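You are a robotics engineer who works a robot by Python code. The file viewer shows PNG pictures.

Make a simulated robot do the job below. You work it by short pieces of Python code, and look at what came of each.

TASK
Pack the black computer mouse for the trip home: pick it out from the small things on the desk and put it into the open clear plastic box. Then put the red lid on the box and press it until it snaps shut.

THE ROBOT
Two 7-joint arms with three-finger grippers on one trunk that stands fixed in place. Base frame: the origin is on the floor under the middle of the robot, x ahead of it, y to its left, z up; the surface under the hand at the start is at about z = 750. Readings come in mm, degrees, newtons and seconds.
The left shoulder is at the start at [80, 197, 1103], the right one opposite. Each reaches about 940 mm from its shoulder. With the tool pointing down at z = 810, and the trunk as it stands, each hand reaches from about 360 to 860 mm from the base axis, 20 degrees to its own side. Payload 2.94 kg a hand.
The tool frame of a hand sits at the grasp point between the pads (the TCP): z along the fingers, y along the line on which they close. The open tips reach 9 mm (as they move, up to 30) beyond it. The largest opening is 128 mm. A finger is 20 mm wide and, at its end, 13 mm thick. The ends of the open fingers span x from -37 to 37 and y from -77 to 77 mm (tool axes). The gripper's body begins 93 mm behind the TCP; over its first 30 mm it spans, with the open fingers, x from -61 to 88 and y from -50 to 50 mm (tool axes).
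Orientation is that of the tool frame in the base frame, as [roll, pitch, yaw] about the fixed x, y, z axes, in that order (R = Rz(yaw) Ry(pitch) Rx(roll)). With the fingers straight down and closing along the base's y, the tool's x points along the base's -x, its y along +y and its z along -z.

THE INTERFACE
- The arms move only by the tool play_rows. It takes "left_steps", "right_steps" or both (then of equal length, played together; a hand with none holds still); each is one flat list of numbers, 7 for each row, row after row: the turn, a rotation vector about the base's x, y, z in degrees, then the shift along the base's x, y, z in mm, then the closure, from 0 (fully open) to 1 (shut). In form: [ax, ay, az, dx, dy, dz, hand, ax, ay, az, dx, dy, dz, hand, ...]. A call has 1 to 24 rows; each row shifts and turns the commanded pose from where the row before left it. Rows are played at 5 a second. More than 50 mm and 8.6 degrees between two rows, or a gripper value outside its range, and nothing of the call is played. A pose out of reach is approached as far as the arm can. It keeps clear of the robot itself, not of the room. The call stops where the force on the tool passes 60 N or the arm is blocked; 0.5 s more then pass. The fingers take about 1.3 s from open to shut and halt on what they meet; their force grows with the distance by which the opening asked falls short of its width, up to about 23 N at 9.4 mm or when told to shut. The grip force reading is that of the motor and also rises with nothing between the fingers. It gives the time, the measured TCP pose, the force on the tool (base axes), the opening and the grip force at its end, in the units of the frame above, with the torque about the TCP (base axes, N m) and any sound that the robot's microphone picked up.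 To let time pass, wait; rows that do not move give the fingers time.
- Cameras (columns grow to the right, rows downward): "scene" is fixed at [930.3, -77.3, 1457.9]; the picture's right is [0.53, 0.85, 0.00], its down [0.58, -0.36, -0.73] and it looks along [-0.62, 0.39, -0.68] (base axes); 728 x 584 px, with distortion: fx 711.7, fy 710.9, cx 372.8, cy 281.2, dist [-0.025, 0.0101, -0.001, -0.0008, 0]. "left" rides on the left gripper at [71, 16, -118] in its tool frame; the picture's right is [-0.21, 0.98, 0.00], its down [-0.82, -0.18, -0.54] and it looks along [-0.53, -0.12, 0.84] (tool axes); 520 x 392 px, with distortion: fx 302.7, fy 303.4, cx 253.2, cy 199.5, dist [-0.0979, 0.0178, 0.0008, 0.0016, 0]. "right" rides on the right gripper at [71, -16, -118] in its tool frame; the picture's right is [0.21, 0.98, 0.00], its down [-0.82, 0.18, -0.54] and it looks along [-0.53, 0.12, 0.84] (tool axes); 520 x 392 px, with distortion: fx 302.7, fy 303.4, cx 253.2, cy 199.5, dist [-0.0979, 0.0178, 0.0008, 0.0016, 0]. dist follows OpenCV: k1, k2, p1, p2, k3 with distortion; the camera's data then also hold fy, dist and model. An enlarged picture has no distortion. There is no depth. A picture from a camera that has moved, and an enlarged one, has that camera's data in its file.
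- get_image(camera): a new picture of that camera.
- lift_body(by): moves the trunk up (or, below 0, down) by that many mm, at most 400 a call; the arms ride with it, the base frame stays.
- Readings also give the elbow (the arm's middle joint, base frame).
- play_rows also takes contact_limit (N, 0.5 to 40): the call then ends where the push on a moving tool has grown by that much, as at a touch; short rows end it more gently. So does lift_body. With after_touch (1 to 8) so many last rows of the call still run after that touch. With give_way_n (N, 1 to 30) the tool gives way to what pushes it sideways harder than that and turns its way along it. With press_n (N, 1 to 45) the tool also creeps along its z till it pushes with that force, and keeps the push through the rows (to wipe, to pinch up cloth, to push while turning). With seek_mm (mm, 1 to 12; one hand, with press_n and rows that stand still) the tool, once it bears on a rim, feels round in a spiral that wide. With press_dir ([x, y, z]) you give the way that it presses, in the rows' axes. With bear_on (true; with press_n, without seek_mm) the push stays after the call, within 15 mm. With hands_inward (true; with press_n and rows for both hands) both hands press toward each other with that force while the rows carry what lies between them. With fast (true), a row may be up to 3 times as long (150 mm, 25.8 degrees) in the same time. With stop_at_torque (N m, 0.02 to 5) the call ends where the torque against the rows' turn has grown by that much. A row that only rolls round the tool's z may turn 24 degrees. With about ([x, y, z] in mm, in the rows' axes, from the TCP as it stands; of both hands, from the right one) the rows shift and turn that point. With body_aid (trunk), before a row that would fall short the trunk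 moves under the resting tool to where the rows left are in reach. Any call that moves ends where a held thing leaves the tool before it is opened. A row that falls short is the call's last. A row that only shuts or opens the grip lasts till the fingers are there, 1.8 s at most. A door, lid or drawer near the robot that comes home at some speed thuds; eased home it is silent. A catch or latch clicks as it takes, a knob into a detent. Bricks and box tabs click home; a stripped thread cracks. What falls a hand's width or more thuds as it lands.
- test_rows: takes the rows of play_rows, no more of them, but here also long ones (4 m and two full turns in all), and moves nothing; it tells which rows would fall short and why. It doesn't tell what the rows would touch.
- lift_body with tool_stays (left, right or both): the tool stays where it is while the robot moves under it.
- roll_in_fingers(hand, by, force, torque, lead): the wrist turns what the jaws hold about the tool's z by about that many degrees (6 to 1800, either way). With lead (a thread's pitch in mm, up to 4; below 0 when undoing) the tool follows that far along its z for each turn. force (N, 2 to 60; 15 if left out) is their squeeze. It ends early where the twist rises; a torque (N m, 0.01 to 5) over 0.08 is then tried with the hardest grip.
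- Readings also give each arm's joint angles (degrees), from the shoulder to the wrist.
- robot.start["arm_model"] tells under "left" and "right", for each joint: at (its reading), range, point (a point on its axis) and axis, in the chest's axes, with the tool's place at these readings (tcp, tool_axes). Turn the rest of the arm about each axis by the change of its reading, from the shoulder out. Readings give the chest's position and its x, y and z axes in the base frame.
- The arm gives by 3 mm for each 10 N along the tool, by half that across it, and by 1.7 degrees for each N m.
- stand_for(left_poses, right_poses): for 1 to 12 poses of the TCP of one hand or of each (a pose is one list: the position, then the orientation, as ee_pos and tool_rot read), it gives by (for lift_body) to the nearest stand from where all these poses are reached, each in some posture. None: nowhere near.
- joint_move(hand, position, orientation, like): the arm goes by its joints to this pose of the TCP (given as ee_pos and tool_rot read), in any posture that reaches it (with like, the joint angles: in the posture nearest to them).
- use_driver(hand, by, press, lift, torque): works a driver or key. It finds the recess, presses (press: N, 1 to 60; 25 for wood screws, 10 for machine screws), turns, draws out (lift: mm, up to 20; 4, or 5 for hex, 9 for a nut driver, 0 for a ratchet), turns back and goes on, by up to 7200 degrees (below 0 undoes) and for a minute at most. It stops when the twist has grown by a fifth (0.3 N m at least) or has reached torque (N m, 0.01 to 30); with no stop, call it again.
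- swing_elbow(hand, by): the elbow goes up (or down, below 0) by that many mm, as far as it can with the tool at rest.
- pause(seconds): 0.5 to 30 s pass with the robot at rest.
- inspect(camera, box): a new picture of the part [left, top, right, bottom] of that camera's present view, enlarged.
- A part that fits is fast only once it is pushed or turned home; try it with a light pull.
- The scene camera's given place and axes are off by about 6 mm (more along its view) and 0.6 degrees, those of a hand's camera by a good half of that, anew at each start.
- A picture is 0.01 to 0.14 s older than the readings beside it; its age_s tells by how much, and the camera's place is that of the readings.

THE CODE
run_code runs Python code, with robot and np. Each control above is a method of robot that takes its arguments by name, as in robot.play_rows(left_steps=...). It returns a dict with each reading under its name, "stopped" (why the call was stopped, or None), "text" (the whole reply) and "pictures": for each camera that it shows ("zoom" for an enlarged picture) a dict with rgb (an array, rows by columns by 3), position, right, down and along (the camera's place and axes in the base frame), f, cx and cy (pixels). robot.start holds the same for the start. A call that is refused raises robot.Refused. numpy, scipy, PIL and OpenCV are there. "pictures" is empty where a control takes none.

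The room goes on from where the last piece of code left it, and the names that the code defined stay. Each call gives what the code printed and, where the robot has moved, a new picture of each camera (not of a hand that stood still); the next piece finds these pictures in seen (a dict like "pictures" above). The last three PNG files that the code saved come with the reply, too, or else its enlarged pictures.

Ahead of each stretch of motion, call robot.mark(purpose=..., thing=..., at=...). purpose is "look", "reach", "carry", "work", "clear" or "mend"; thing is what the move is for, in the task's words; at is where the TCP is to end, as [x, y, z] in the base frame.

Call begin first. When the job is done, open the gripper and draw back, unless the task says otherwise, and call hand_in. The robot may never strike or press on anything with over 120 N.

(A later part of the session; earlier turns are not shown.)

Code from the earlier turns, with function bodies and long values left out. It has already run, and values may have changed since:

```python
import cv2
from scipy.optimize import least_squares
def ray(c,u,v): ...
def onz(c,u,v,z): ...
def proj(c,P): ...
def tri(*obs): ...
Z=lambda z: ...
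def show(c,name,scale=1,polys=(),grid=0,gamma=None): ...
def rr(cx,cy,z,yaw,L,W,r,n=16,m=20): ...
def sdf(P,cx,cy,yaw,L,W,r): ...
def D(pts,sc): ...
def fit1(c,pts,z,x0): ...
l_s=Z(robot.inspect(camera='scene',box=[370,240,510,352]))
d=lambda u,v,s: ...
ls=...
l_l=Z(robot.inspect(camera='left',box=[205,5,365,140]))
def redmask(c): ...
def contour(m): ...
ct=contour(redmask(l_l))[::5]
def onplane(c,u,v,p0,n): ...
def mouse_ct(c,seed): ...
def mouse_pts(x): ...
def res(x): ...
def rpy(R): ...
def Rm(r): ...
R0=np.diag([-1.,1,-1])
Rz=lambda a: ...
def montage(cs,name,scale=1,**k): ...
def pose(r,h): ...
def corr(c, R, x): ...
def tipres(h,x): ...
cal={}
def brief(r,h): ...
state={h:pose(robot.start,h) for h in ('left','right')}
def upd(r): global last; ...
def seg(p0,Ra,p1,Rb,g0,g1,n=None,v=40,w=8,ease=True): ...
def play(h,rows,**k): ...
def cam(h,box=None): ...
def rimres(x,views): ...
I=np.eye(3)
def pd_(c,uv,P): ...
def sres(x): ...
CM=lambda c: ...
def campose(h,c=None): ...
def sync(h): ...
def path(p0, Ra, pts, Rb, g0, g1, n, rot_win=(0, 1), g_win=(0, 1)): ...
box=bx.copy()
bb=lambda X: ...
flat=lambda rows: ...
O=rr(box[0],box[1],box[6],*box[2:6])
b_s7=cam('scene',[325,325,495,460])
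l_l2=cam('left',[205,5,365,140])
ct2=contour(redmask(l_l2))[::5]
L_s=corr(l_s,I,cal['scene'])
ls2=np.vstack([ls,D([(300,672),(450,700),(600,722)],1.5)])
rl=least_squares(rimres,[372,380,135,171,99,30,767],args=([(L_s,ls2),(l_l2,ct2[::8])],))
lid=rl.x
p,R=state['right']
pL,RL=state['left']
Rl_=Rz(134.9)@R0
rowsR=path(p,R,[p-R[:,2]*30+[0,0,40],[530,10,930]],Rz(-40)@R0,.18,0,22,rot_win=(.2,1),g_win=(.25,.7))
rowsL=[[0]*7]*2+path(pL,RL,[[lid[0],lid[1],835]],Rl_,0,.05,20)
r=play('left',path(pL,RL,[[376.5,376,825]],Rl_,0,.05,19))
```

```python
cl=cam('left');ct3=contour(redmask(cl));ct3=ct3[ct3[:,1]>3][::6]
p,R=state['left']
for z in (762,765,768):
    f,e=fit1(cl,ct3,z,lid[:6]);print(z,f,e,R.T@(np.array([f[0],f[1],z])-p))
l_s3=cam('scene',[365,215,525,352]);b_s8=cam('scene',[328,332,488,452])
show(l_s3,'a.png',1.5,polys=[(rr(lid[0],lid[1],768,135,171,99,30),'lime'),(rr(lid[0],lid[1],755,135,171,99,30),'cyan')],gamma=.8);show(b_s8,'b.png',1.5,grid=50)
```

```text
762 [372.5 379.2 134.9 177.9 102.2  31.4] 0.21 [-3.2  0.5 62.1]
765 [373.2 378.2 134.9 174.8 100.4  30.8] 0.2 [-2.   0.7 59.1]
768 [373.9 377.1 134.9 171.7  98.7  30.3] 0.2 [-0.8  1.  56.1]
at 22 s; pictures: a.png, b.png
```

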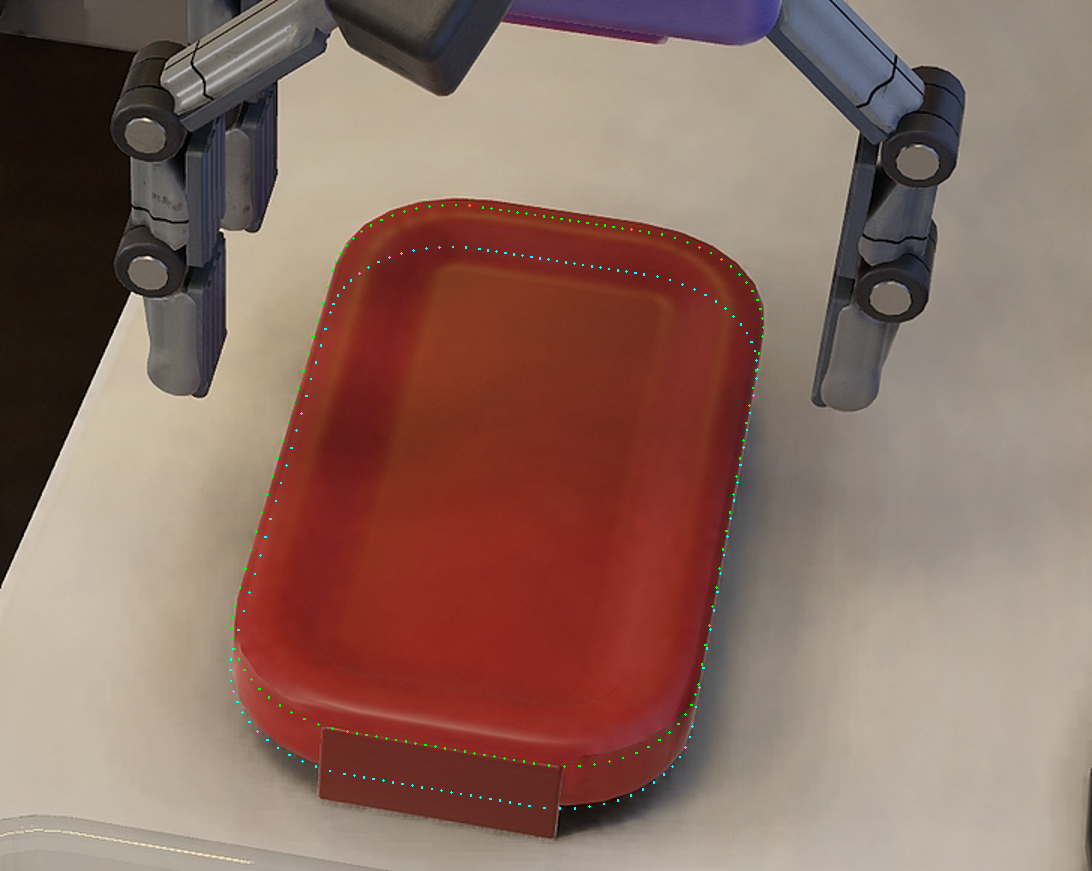

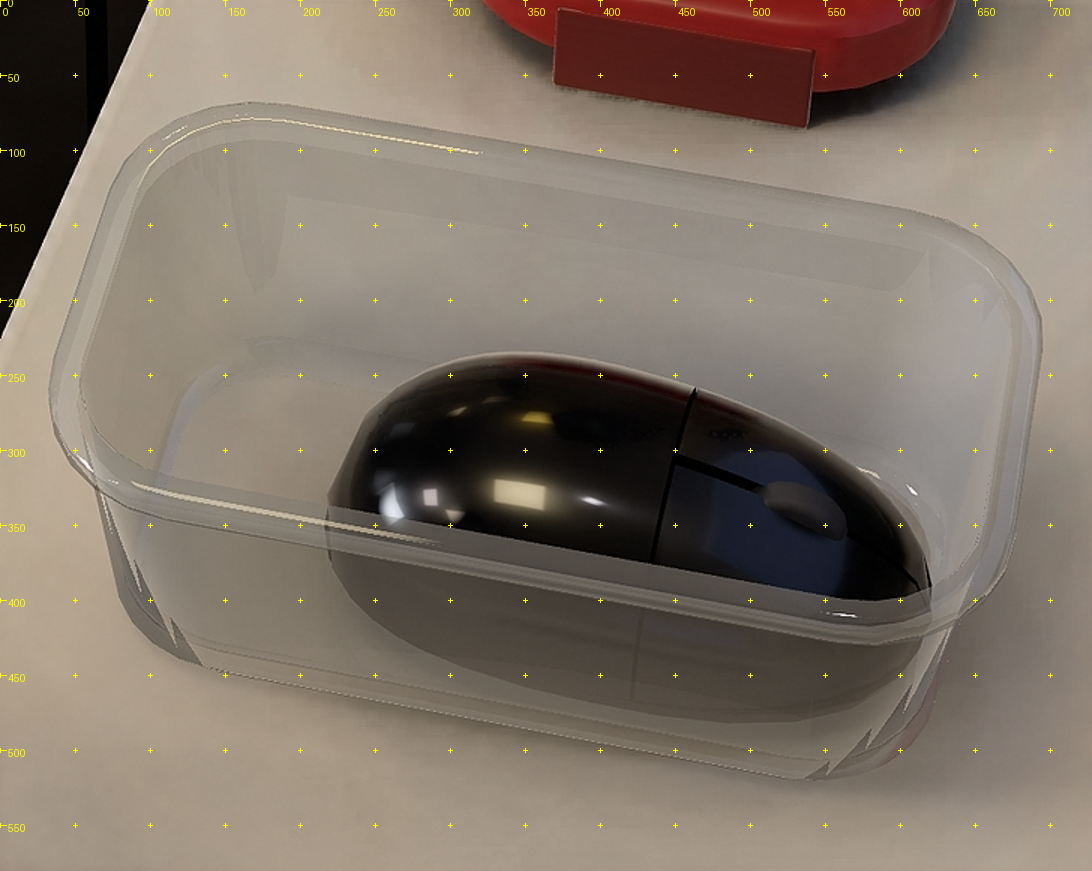

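```python
ps8=D([(49,390),(58,335),(90,235),(115,170),(150,128),(200,107),(250,101),(320,107),(600,155),(880,203),(945,218),(1000,252),(1030,290),(1043,340),(1028,450),(1012,548),(990,595),(955,623),(880,645),(600,598),(300,543),(145,513),(78,472)],1.5)
x=least_squares(lambda x:rimres([*x,*box[3:]],[(b_s8,ps8)]),box[:3]);print(x.x,np.std(x.fun));box[:3]=x.x
robot.mark(purpose='reach',thing='red lid',at=[375,376.5,775])
p,R=state['left']
rows=seg(p,R,[374.8,376.6,775],Rl_,.05,.1,n=5)+[[0,0,0,0,0,0,g] for g in (.2,.31,.31,.31)]
r=play('left',rows);sync('left')
l_s4=cam('scene',[365,215,525,352]);show(l_s4,'a.png',1.5,polys=[(rr(lid[0],lid[1],768,135,171,99,30),'lime'),(rr(lid[0],lid[1],755,135,171,99,30),'cyan')],gamma=.8)
```

```text
[512.9 230.6  45.3] 0.3220592615566673
left t 24.8 pos [374.5, 375.4, 774.2] rot [-179.8, -0.5, -45.1] F [-0.9, 0.2, 0.5] M [0.01, 0.04, -0.01] w 97.2 gf 20.2 stopped None
   left joints allow a turn about the tool's z of: [170.0, -170.0]
left cam-tcp [374.8 376.  775.3] [-179.7   -0.3  -45. ]
at 25 s; pictures: scene, left, a.png
```

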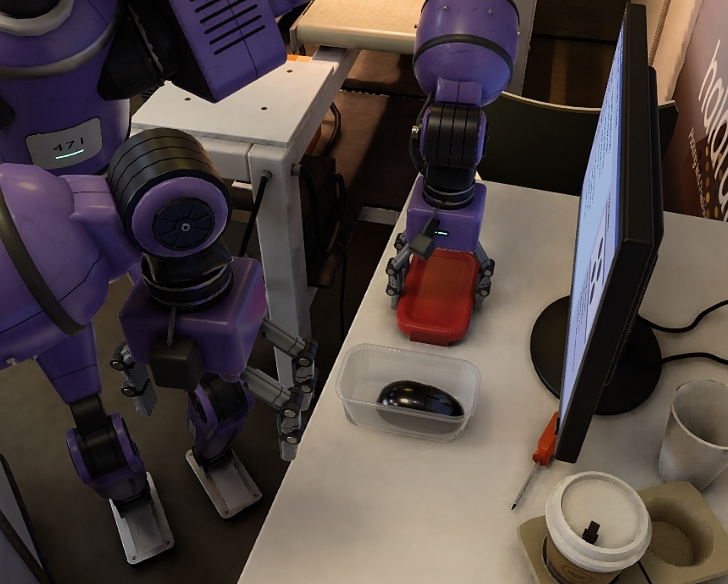

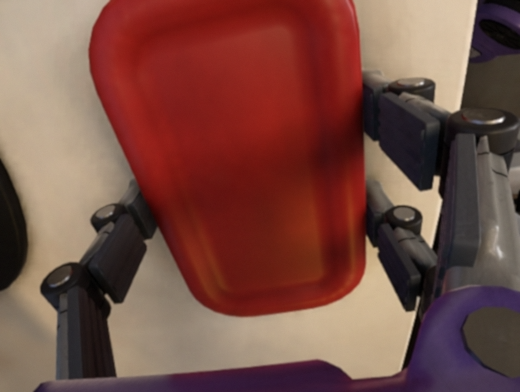

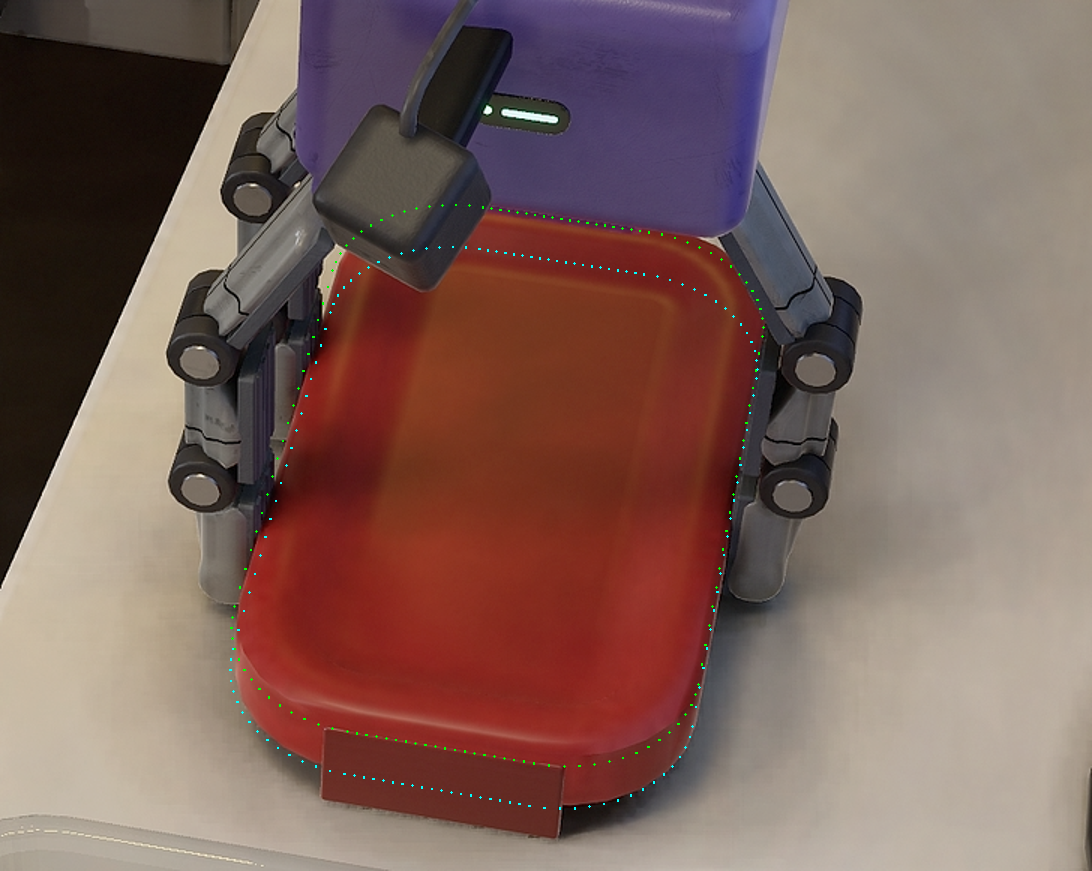

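```python
p,R=state['left'];Rt=Rz(box[2]-135.0)@R
lo=Rz(box[2]-135.0)@np.array([376.2-p[0],376.4-p[1],0])
tg=np.array([box[0],box[1],0])-lo*.6;print(lo,tg)
rows=path(p,R,[[p[0],p[1],858],tg+[0,0,858],tg+[0,0,842]],Rt,.31,.31,19,rot_win=(.25,.93))
print(np.abs(np.array(rows)).max(0));t=robot.test_rows(left_steps=flat(rows));print(t['text'])
if 'every row is in reach' in t['text']:
    robot.mark(purpose='carry',thing='red lid',at=[float(tg[0]),float(tg[1]),815])
    r=play('left',rows);sync('left')
    b_s9=cam('scene',[322,305,502,452]);show(b_s9,'a.png',1.5,polys=[(rr(box[0],box[1],box[6],*box[2:6]),'lime')],gamma=.8)
```

```text
[ 0.4 -1.4  0. ] [512.7 231.4   0. ]
[ 0.   0.   7.8 11.5 12.1 16.7  0.3]
every row is in reach
left t 29.1 pos [512.6, 231.1, 841.8] rot [180.0, -0.5, -134.6] F [0.0, 0.3, 0.1] M [-0.01, -0.01, 0.0] w 97.2 gf 20.1 stopped None
   left joints allow a turn about the tool's z of: [90.0, -250.0]
left cam-tcp [513.3 232.  843.3] [-180.    -0.3 -134.6]
at 29 s; pictures: scene, left, a.png
```

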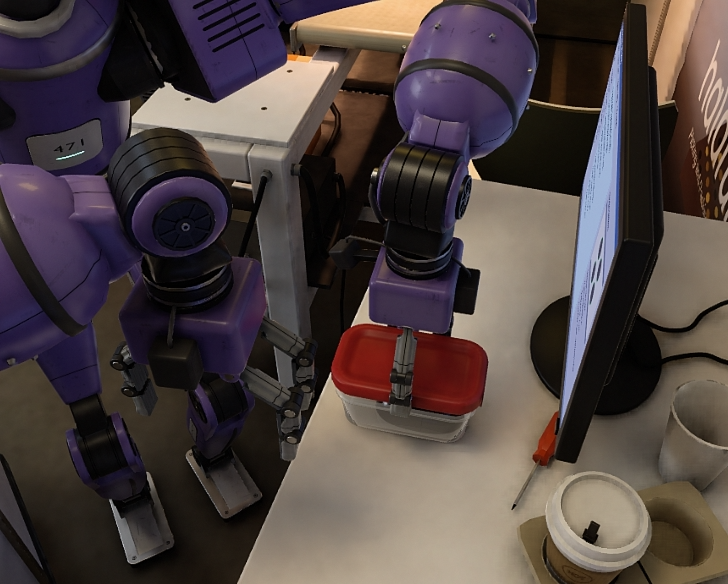

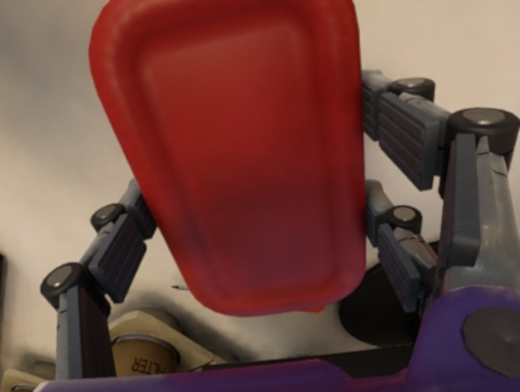

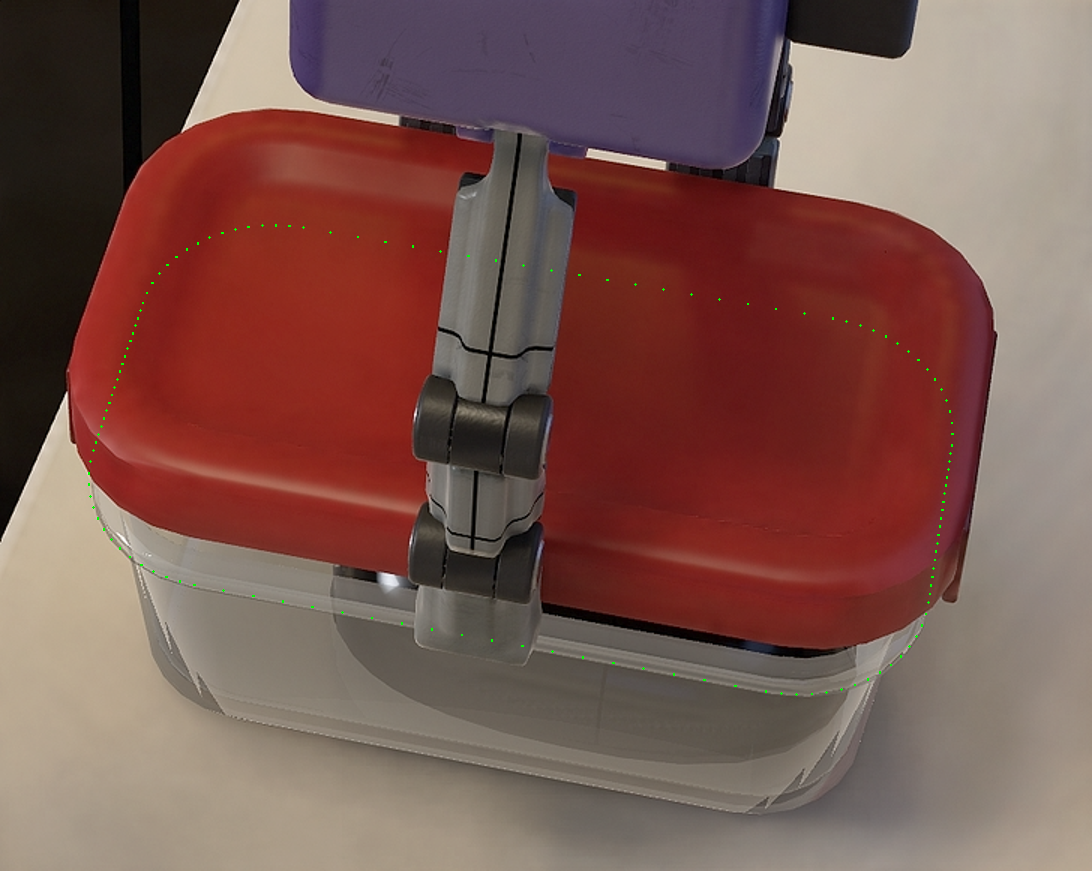

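```python
def lidpts(cx,cy,yaw,z0,sh):
    L,W,r,h,ins=sh
    return np.vstack([rr(cx,cy,z0,yaw,L,W,r),rr(cx,cy,z0+h-4,yaw,L-ins,W-ins,r-ins/2),rr(cx,cy,z0+h-1.2,yaw,L-ins-2.4,W-ins-2.4,r-ins/2-1.2),rr(cx,cy,z0+h,yaw,L-ins-8,W-ins-8,r-ins/2-4)])
from scipy.spatial import ConvexHull
def sil(c,P,pts):
    E=ConvexHull(proj(c,P)).equations;return (pts@E[:,:2].T+E[:,2]).max(1)*np.linalg.norm(P.mean(0)-c['position'])/c['f']
def redhull(c):
    m=cv2.morphologyEx(redmask(c).astype(np.uint8),cv2.MORPH_OPEN,np.ones((3,3)))
    cs,_=cv2.findContours(m,cv2.RETR_EXTERNAL,cv2.CHAIN_APPROX_NONE);P=np.vstack([k[:,0] for k in cs if cv2.contourArea(k)>3000]).astype(float)
    E=ConvexHull(P).equations;return P[(P@E[:,:2].T+E[:,2]).max(1)>-2.5][::3]
h3=redhull(l_s3);h3=h3[h3[:,1]*1.5<740];h3=np.vstack([h3]+[D([(280,745),(315,764),(570,805),(620,798),(660,778)],1.5)]*8)
h9=redhull(b_s9);u,v=(h9*1.5).T;h9=h9[~((u>940)&(v>325)&(v<610))&~((u<85)&(v>360)&(v<450))]
for z0 in (754,755,756):
    f=lambda x:np.r_[sil(l_s3,lidpts(x[0],x[1],x[2],z0,x[6:]),h3),sil(b_s9,lidpts(x[3],x[4],x[5],z0+67.7,x[6:]),h9)]
    q=least_squares(f,[376,376,135,513,231,45,171,99,30,17,.5],loss='soft_l1',f_scale=.3)
    Rbx=Rz(box[2]);print(z0,q.x,np.std(q.fun).round(2),'lid in box axes',Rbx.T@np.array([q.x[3]-box[0],q.x[4]-box[1],0]))
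cl=cam('left');ct3=contour(redmask(cl));ct3=ct3[(ct3[:,1]>3)&~((ct3[:,1]>305)&(ct3[:,0]>295))][::6];p,R=state['left']
for z in (834,836):
    f,e=fit1(cl,ct3,z,[513,231,45,171,99,30]);print(z,f,e,R.T@(np.array([f[0],f[1],z])-p))
print('screwdriver tip seen by left',onz(cl,172,287,756.3))
```

```text
754 [375.8 376.6 135.  513.3 231.4  45.3 169.9  96.5  29.   17.6  -2.1] 0.19 lid in box axes [0.8 0.3 0. ]
755 [376.6 375.9 135.  514.  230.9  45.3 169.6  96.3  29.   17.5  -2.1] 0.19 lid in box axes [ 1.  -0.5  0. ]
756 [377.3 375.3 135.  514.6 230.4  45.3 169.4  96.2  29.   17.5  -2.1] 0.19 lid in box axes [ 1.1 -1.3  0. ]
834 [516.1 233.4  45.4 177.2 102.1  30.5] 0.42 [-3.1 -1.1  9.2]
836 [515.1 232.8  45.4 174.3 100.4  30. ] 0.42 [-1.9 -0.8  7.3]
screwdriver tip seen by left [688.6 252.3 756.3]
at 29 s; pictures: none, as the robot has not moved
```

```python
ba=Rbx[:,0];bn=Rbx[:,1];dl=-1.1*ba
robot.mark(purpose='carry',thing='red lid',at=[512.3,230.8,818])
r=play('left',[[0,0,0,dl[0],dl[1],-4,.31]]+[[0,0,0,0,0,-3,.31]]*9,contact_limit=5);sync('left')
b_s9=cam('scene',[322,305,502,452]);show(b_s9,'a.png',1.5,polys=[(rr(box[0],box[1],box[6],*box[2:6]),'lime')],gamma=.8)
```

```text
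left t 31.1 pos [511.1, 230.1, 825.9] rot [179.8, 0.0, -134.5] F [0.3, 1.0, 0.7] M [-0.01, -0.02, 0.02] w 97.2 gf 19.7 stopped stopped in row 8 (left hand): the force on the tool changed by as much as was asked; the commanded pose now lies on the row's line, as far along as the tool got
   left joints allow a turn about the tool's z of: [90.0, -250.0]
   stopped in row 8 (left hand): the force on the tool changed by as much as was asked; the commanded pose now lies on the row's line, as far along as the tool got
left cam-tcp [512.1 231.3 825. ] [ 179.7    0.1 -134.5]
at 31 s; pictures: scene, left, a.png
```

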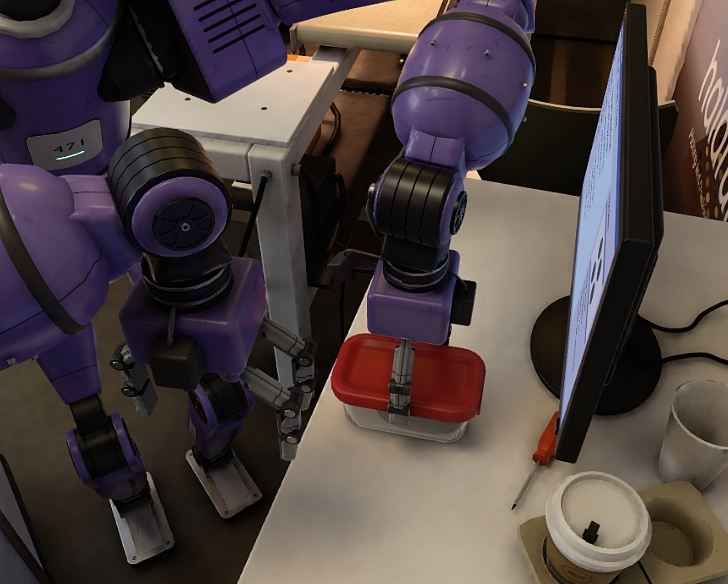

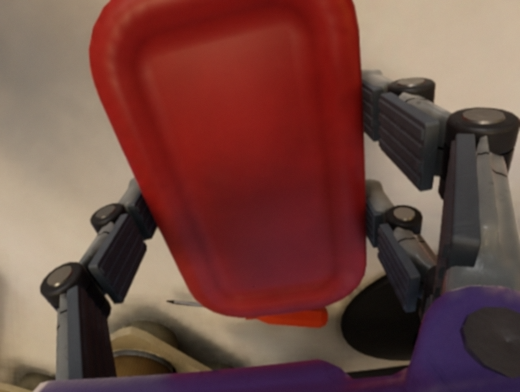

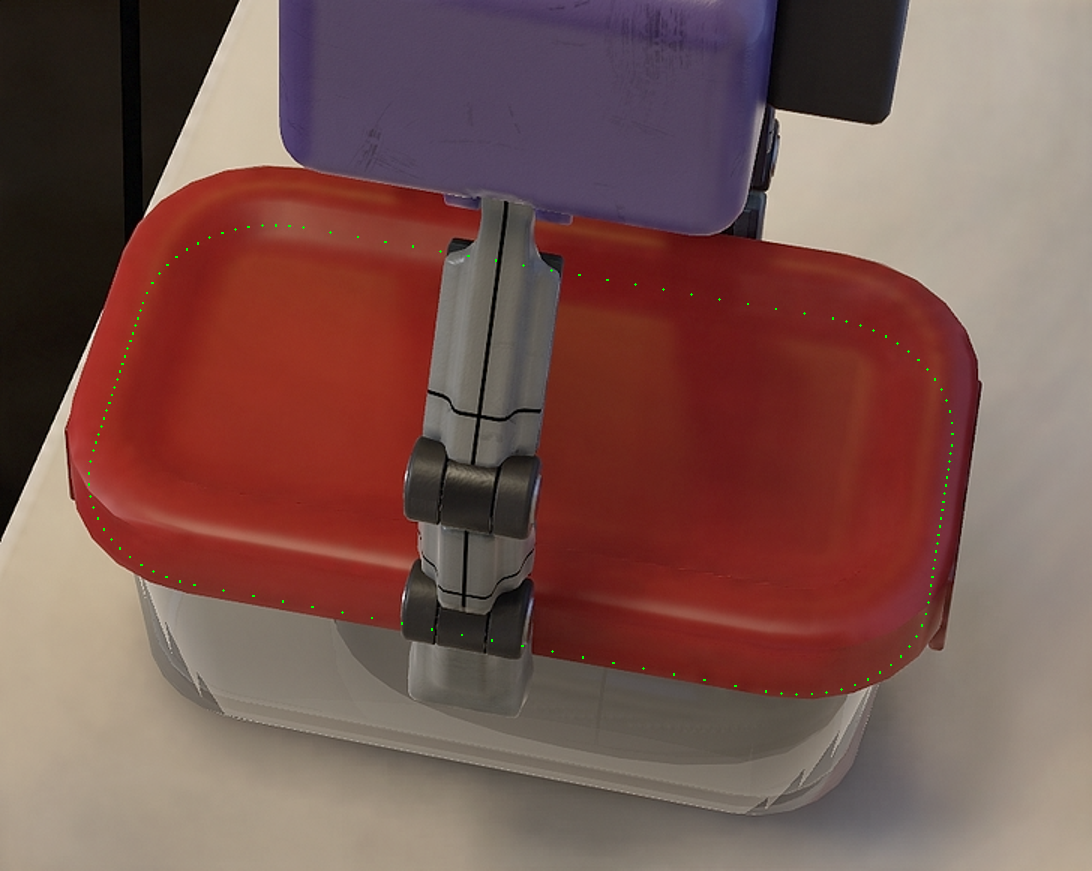

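```python
robot.mark(purpose='work',thing='red lid',at=[512,231,818])
r=play('left',[[0,0,0,0,0,0,.33]]*5,press_n=15);sync('left');print(r.get('left_mean force'))
b_s9=cam('scene',[322,305,502,452]);show(b_s9,'a.png',1.5,polys=[(rr(box[0],box[1],box[6],*box[2:6]),'lime')],gamma=.8)
```

```text
left t 32.9 pos [511.9, 231.0, 816.5] rot [179.9, -0.6, -134.6] F [-1.7, 2.8, 13.8] M [0.03, 0.1, -0.05] w 97.8 gf 20.0 stopped None
   left joints allow a turn about the tool's z of: [90.0, -250.0]
   heard: snap
left cam-tcp [512.1 230.5 817.2] [ 179.9   -0.5 -134.6]
[-1.75, 3.58, 14.18]
at 33 s; pictures: scene, left, a.png
```

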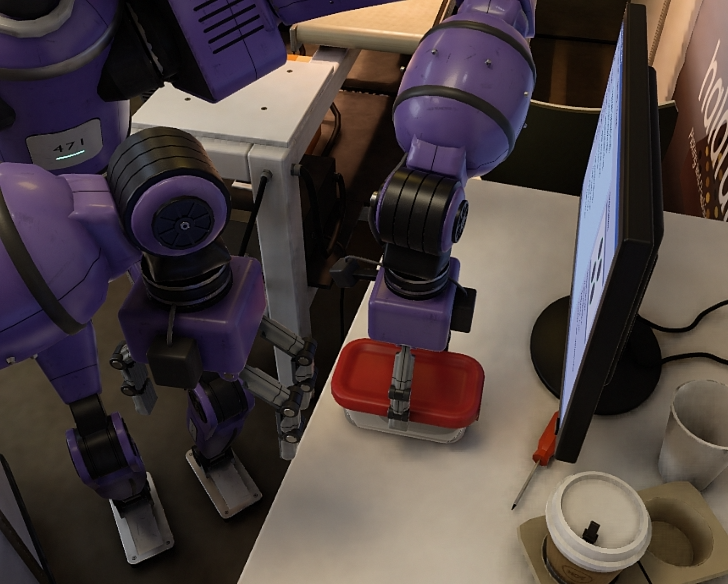

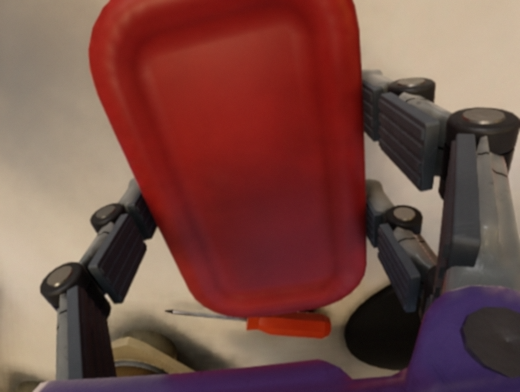

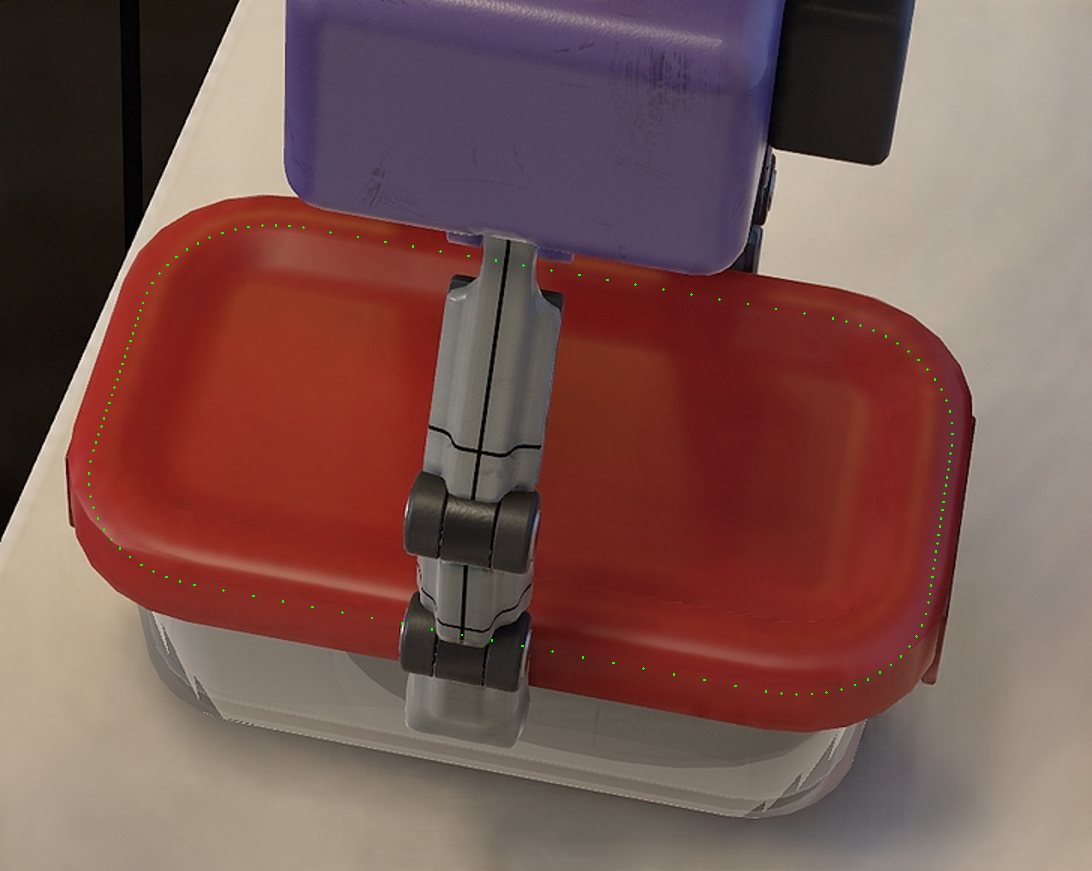

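```python
robot.mark(purpose='work',thing='red lid',at=[512,231,816])
r=play('left',[[0,0,0,0,0,0,.36]]*4,press_n=26);sync('left');print(r.get('left_mean force'))
b_s10=cam('scene',[322,305,502,452]);show(b_s10,'a.png',1.5,polys=[(rr(box[0],box[1],box[6],*box[2:6]),'lime')],gamma=.8)
```

```text
left t 38.2 pos [511.4, 229.8, 770.9] rot [179.4, -0.1, -134.7] F [-3.0, 5.4, 26.5] M [0.49, 0.41, 0.04] w 95.2 gf 17.1 stopped None
   left joints allow a turn about the tool's z of: [90.0, -250.0]
left cam-tcp [512.5 230.2 769.5] [ 179.4    0.1 -134.5]
[-2.62, 4.62, 25.01]
at 38 s; pictures: scene, left, a.png
```

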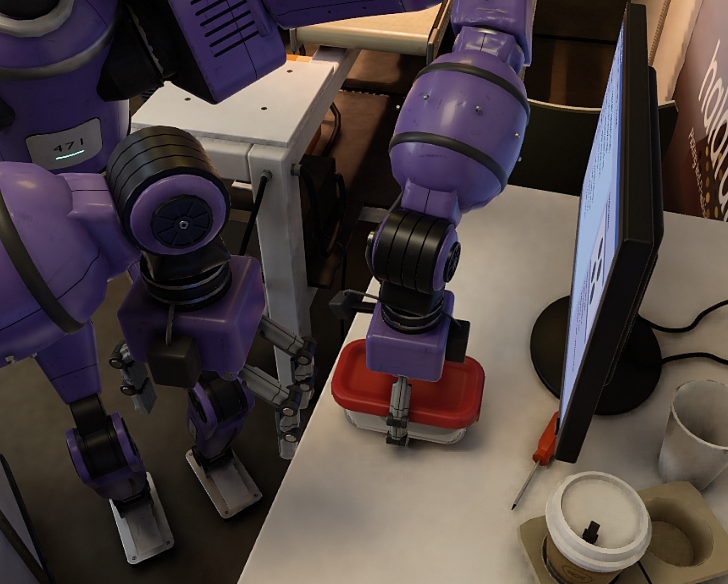

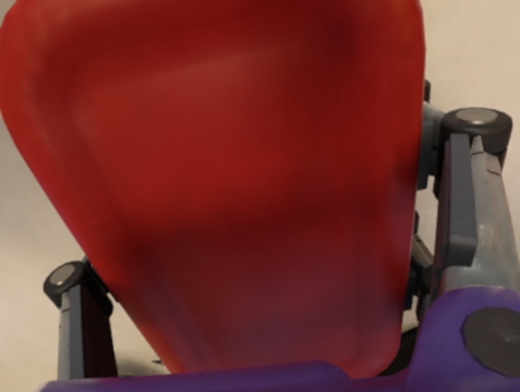

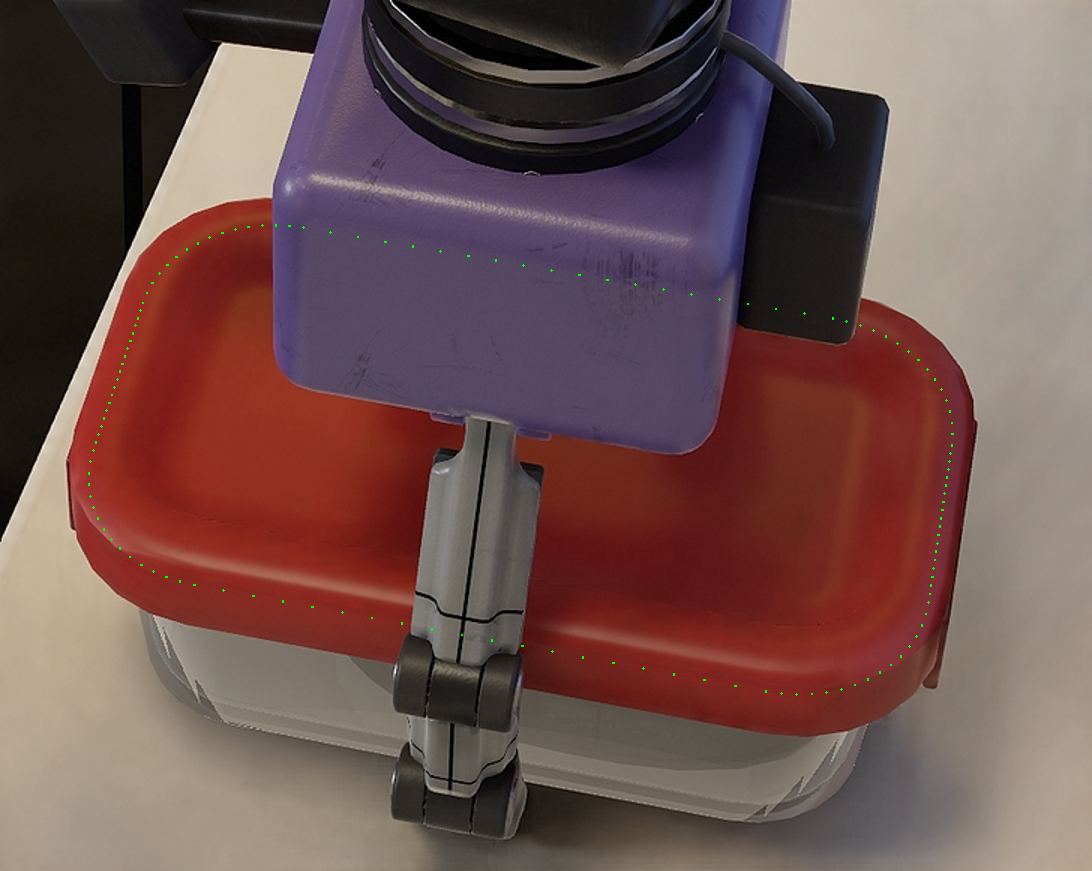

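```python
robot.mark(purpose='work',thing='red lid',at=[512,230,781])
r=play('left',[[0,0,0,0,0,4,.36]]*3+[[0,0,0,0,0,0,.36]]*2);sync('left');print(r.get('left_mean force'))
b_s11=cam('scene',[322,305,502,452]);show(b_s11,'a.png',1.5,polys=[(rr(box[0],box[1],box[6],*box[2:6]),'lime')],gamma=.8)
```

```text
left t 39.3 pos [510.3, 230.2, 770.4] rot [-180.0, -0.5, -134.7] F [-0.6, -1.2, -0.8] M [0.06, 0.0, -0.01] w 95.2 gf 17.2 stopped None
   left joints allow a turn about the tool's z of: [90.0, -250.0]
left cam-tcp [512.9 230.5 769.9] [ 179.9   -0.4 -134.7]
[-0.1, -0.02, -1.42]
at 39 s; pictures: scene, a.png
```

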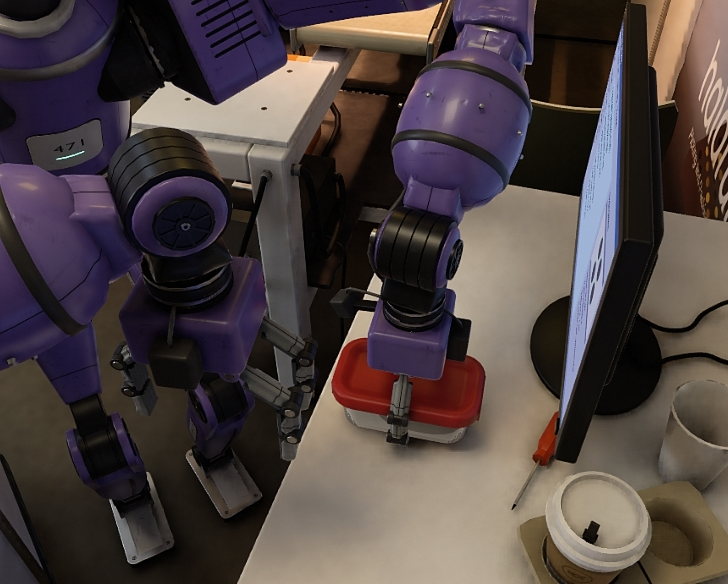

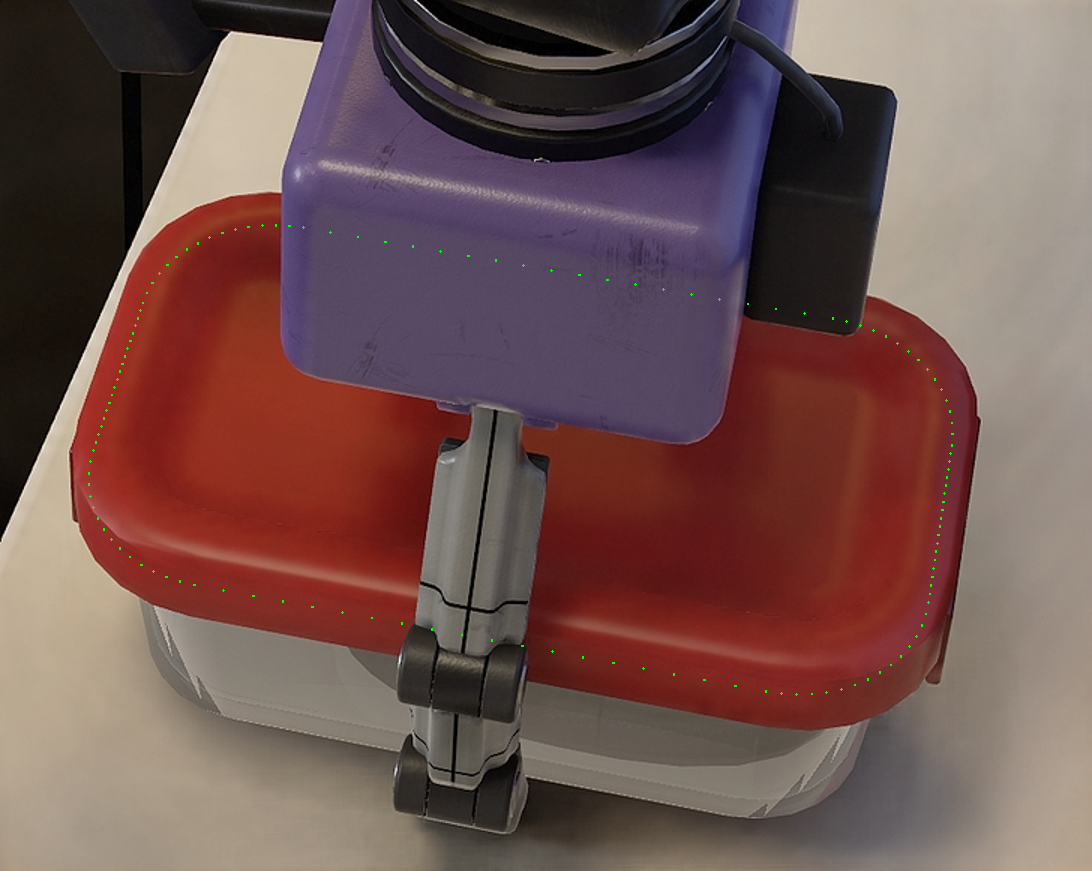

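```python
r=play('left',[[0,0,0,0,0,3,.36]]*2+[[0,0,0,0,0,0,.36]]*2);sync('left');print(r.get('left_mean force'))
b_s12=cam('scene',[322,305,502,452]);show(b_s12,'a.png',1.5,polys=[(rr(box[0],box[1],box[6],*box[2:6]),'lime')],gamma=.8)
```

```text
left t 40.2 pos [510.4, 230.2, 777.5] rot [-180.0, -0.5, -134.7] F [-0.1, -0.2, -2.0] M [-0.01, 0.01, 0.01] w 95.2 gf 16.9 stopped None
   left joints allow a turn about the tool's z of: [90.0, -250.0]
left cam-tcp [513.4 230.2 777.5] [-179.9   -0.3 -134.7]
[-0.02, 0.12, -1.91]
at 40 s; pictures: scene, left, a.png
```

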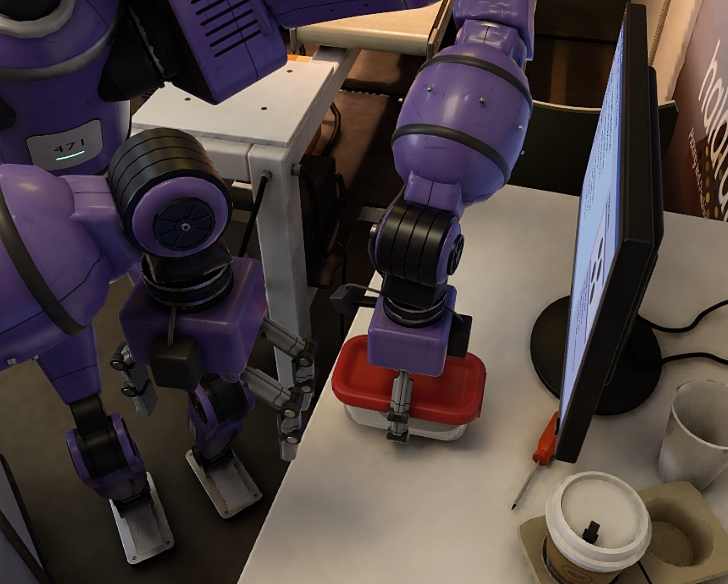

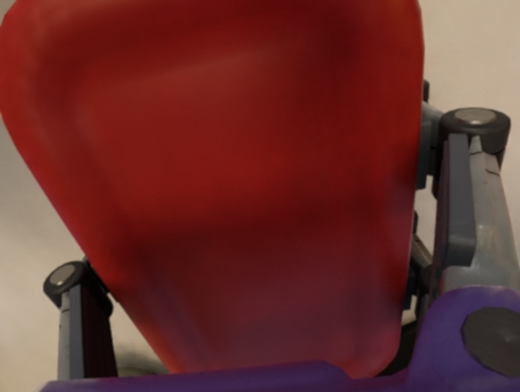

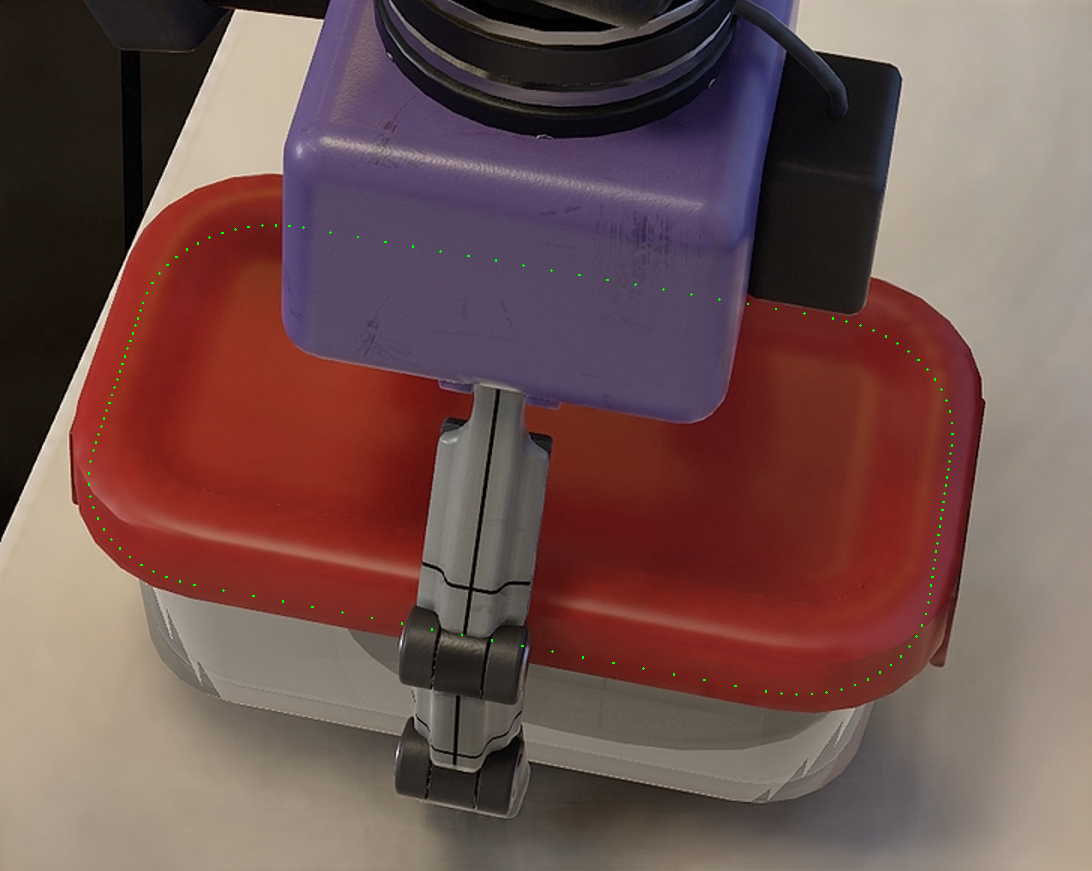

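```python
robot.mark(purpose='carry',thing='clear plastic box',at=[512,230,770])
r=play('left',[[0,0,0,0,0,-3,.36],[0,0,0,0,0,-2.3,.36],[0,0,0,0,0,-1.5,.36]])
robot.mark(purpose='clear',thing='red lid',at=[455,265,930])
sync('left');p,R=state['left']
r=play('left',[[0,0,0,0,0,0,.05]]+path(p,R,[[p[0],p[1],875],[455,265,930]],R,0,0,8))
fin=cam('scene',[322,325,502,460]);show(fin,'a.png',1.5,gamma=.8)
```

```text
left t 41.1 pos [511.0, 229.8, 771.4] rot [179.6, -0.2, -134.5] F [-0.4, 0.6, 0.8] M [0.19, 0.06, 0.02] w 95.2 gf 17.0 stopped None
   left joints allow a turn about the tool's z of: [90.0, -250.0]
left cam-tcp [512.5 230.8 771.2] [ 179.7   -0.1 -134.6]
left t 43.7 pos [452.0, 264.4, 929.3] rot [-179.8, -0.1, -134.6] F [0.4, 0.2, -0.5] M [0.03, -0.03, -0.01] w 127.7 gf 0.0 stopped None
   left joints allow a turn about the tool's z of: [90.0, -180.0]
at 44 s; pictures: scene, left, a.png
```

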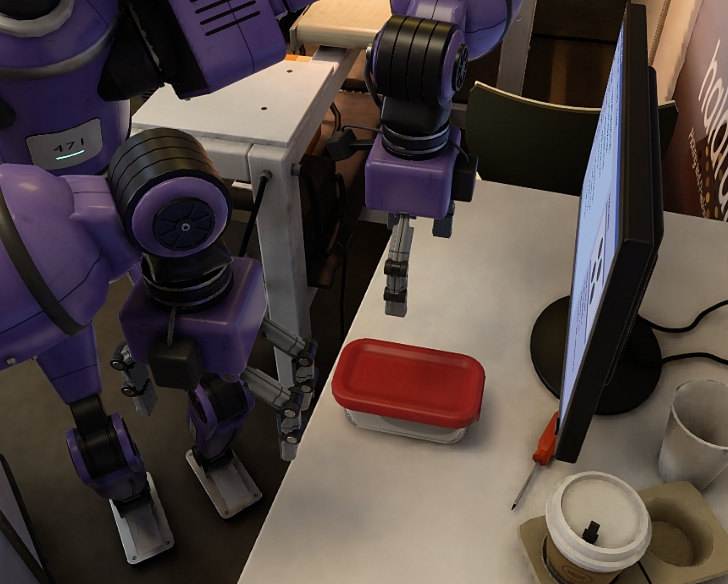

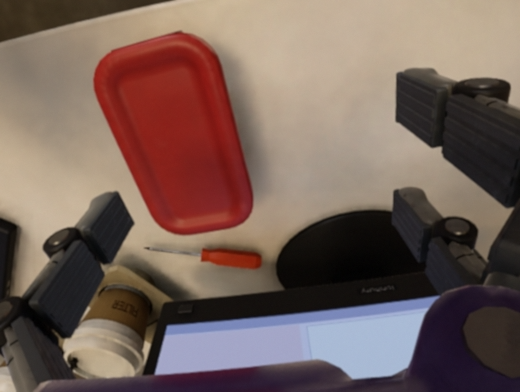

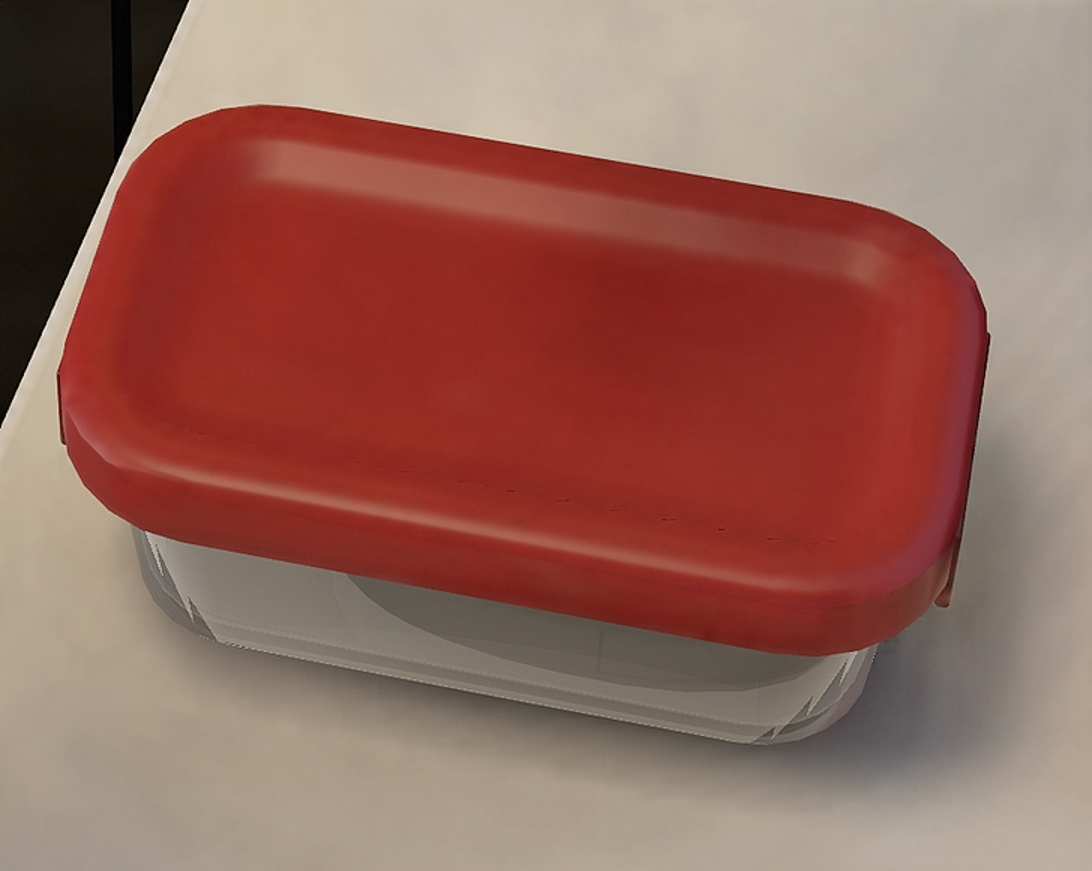

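Request:
hand_in()

```text
Handed in.
```

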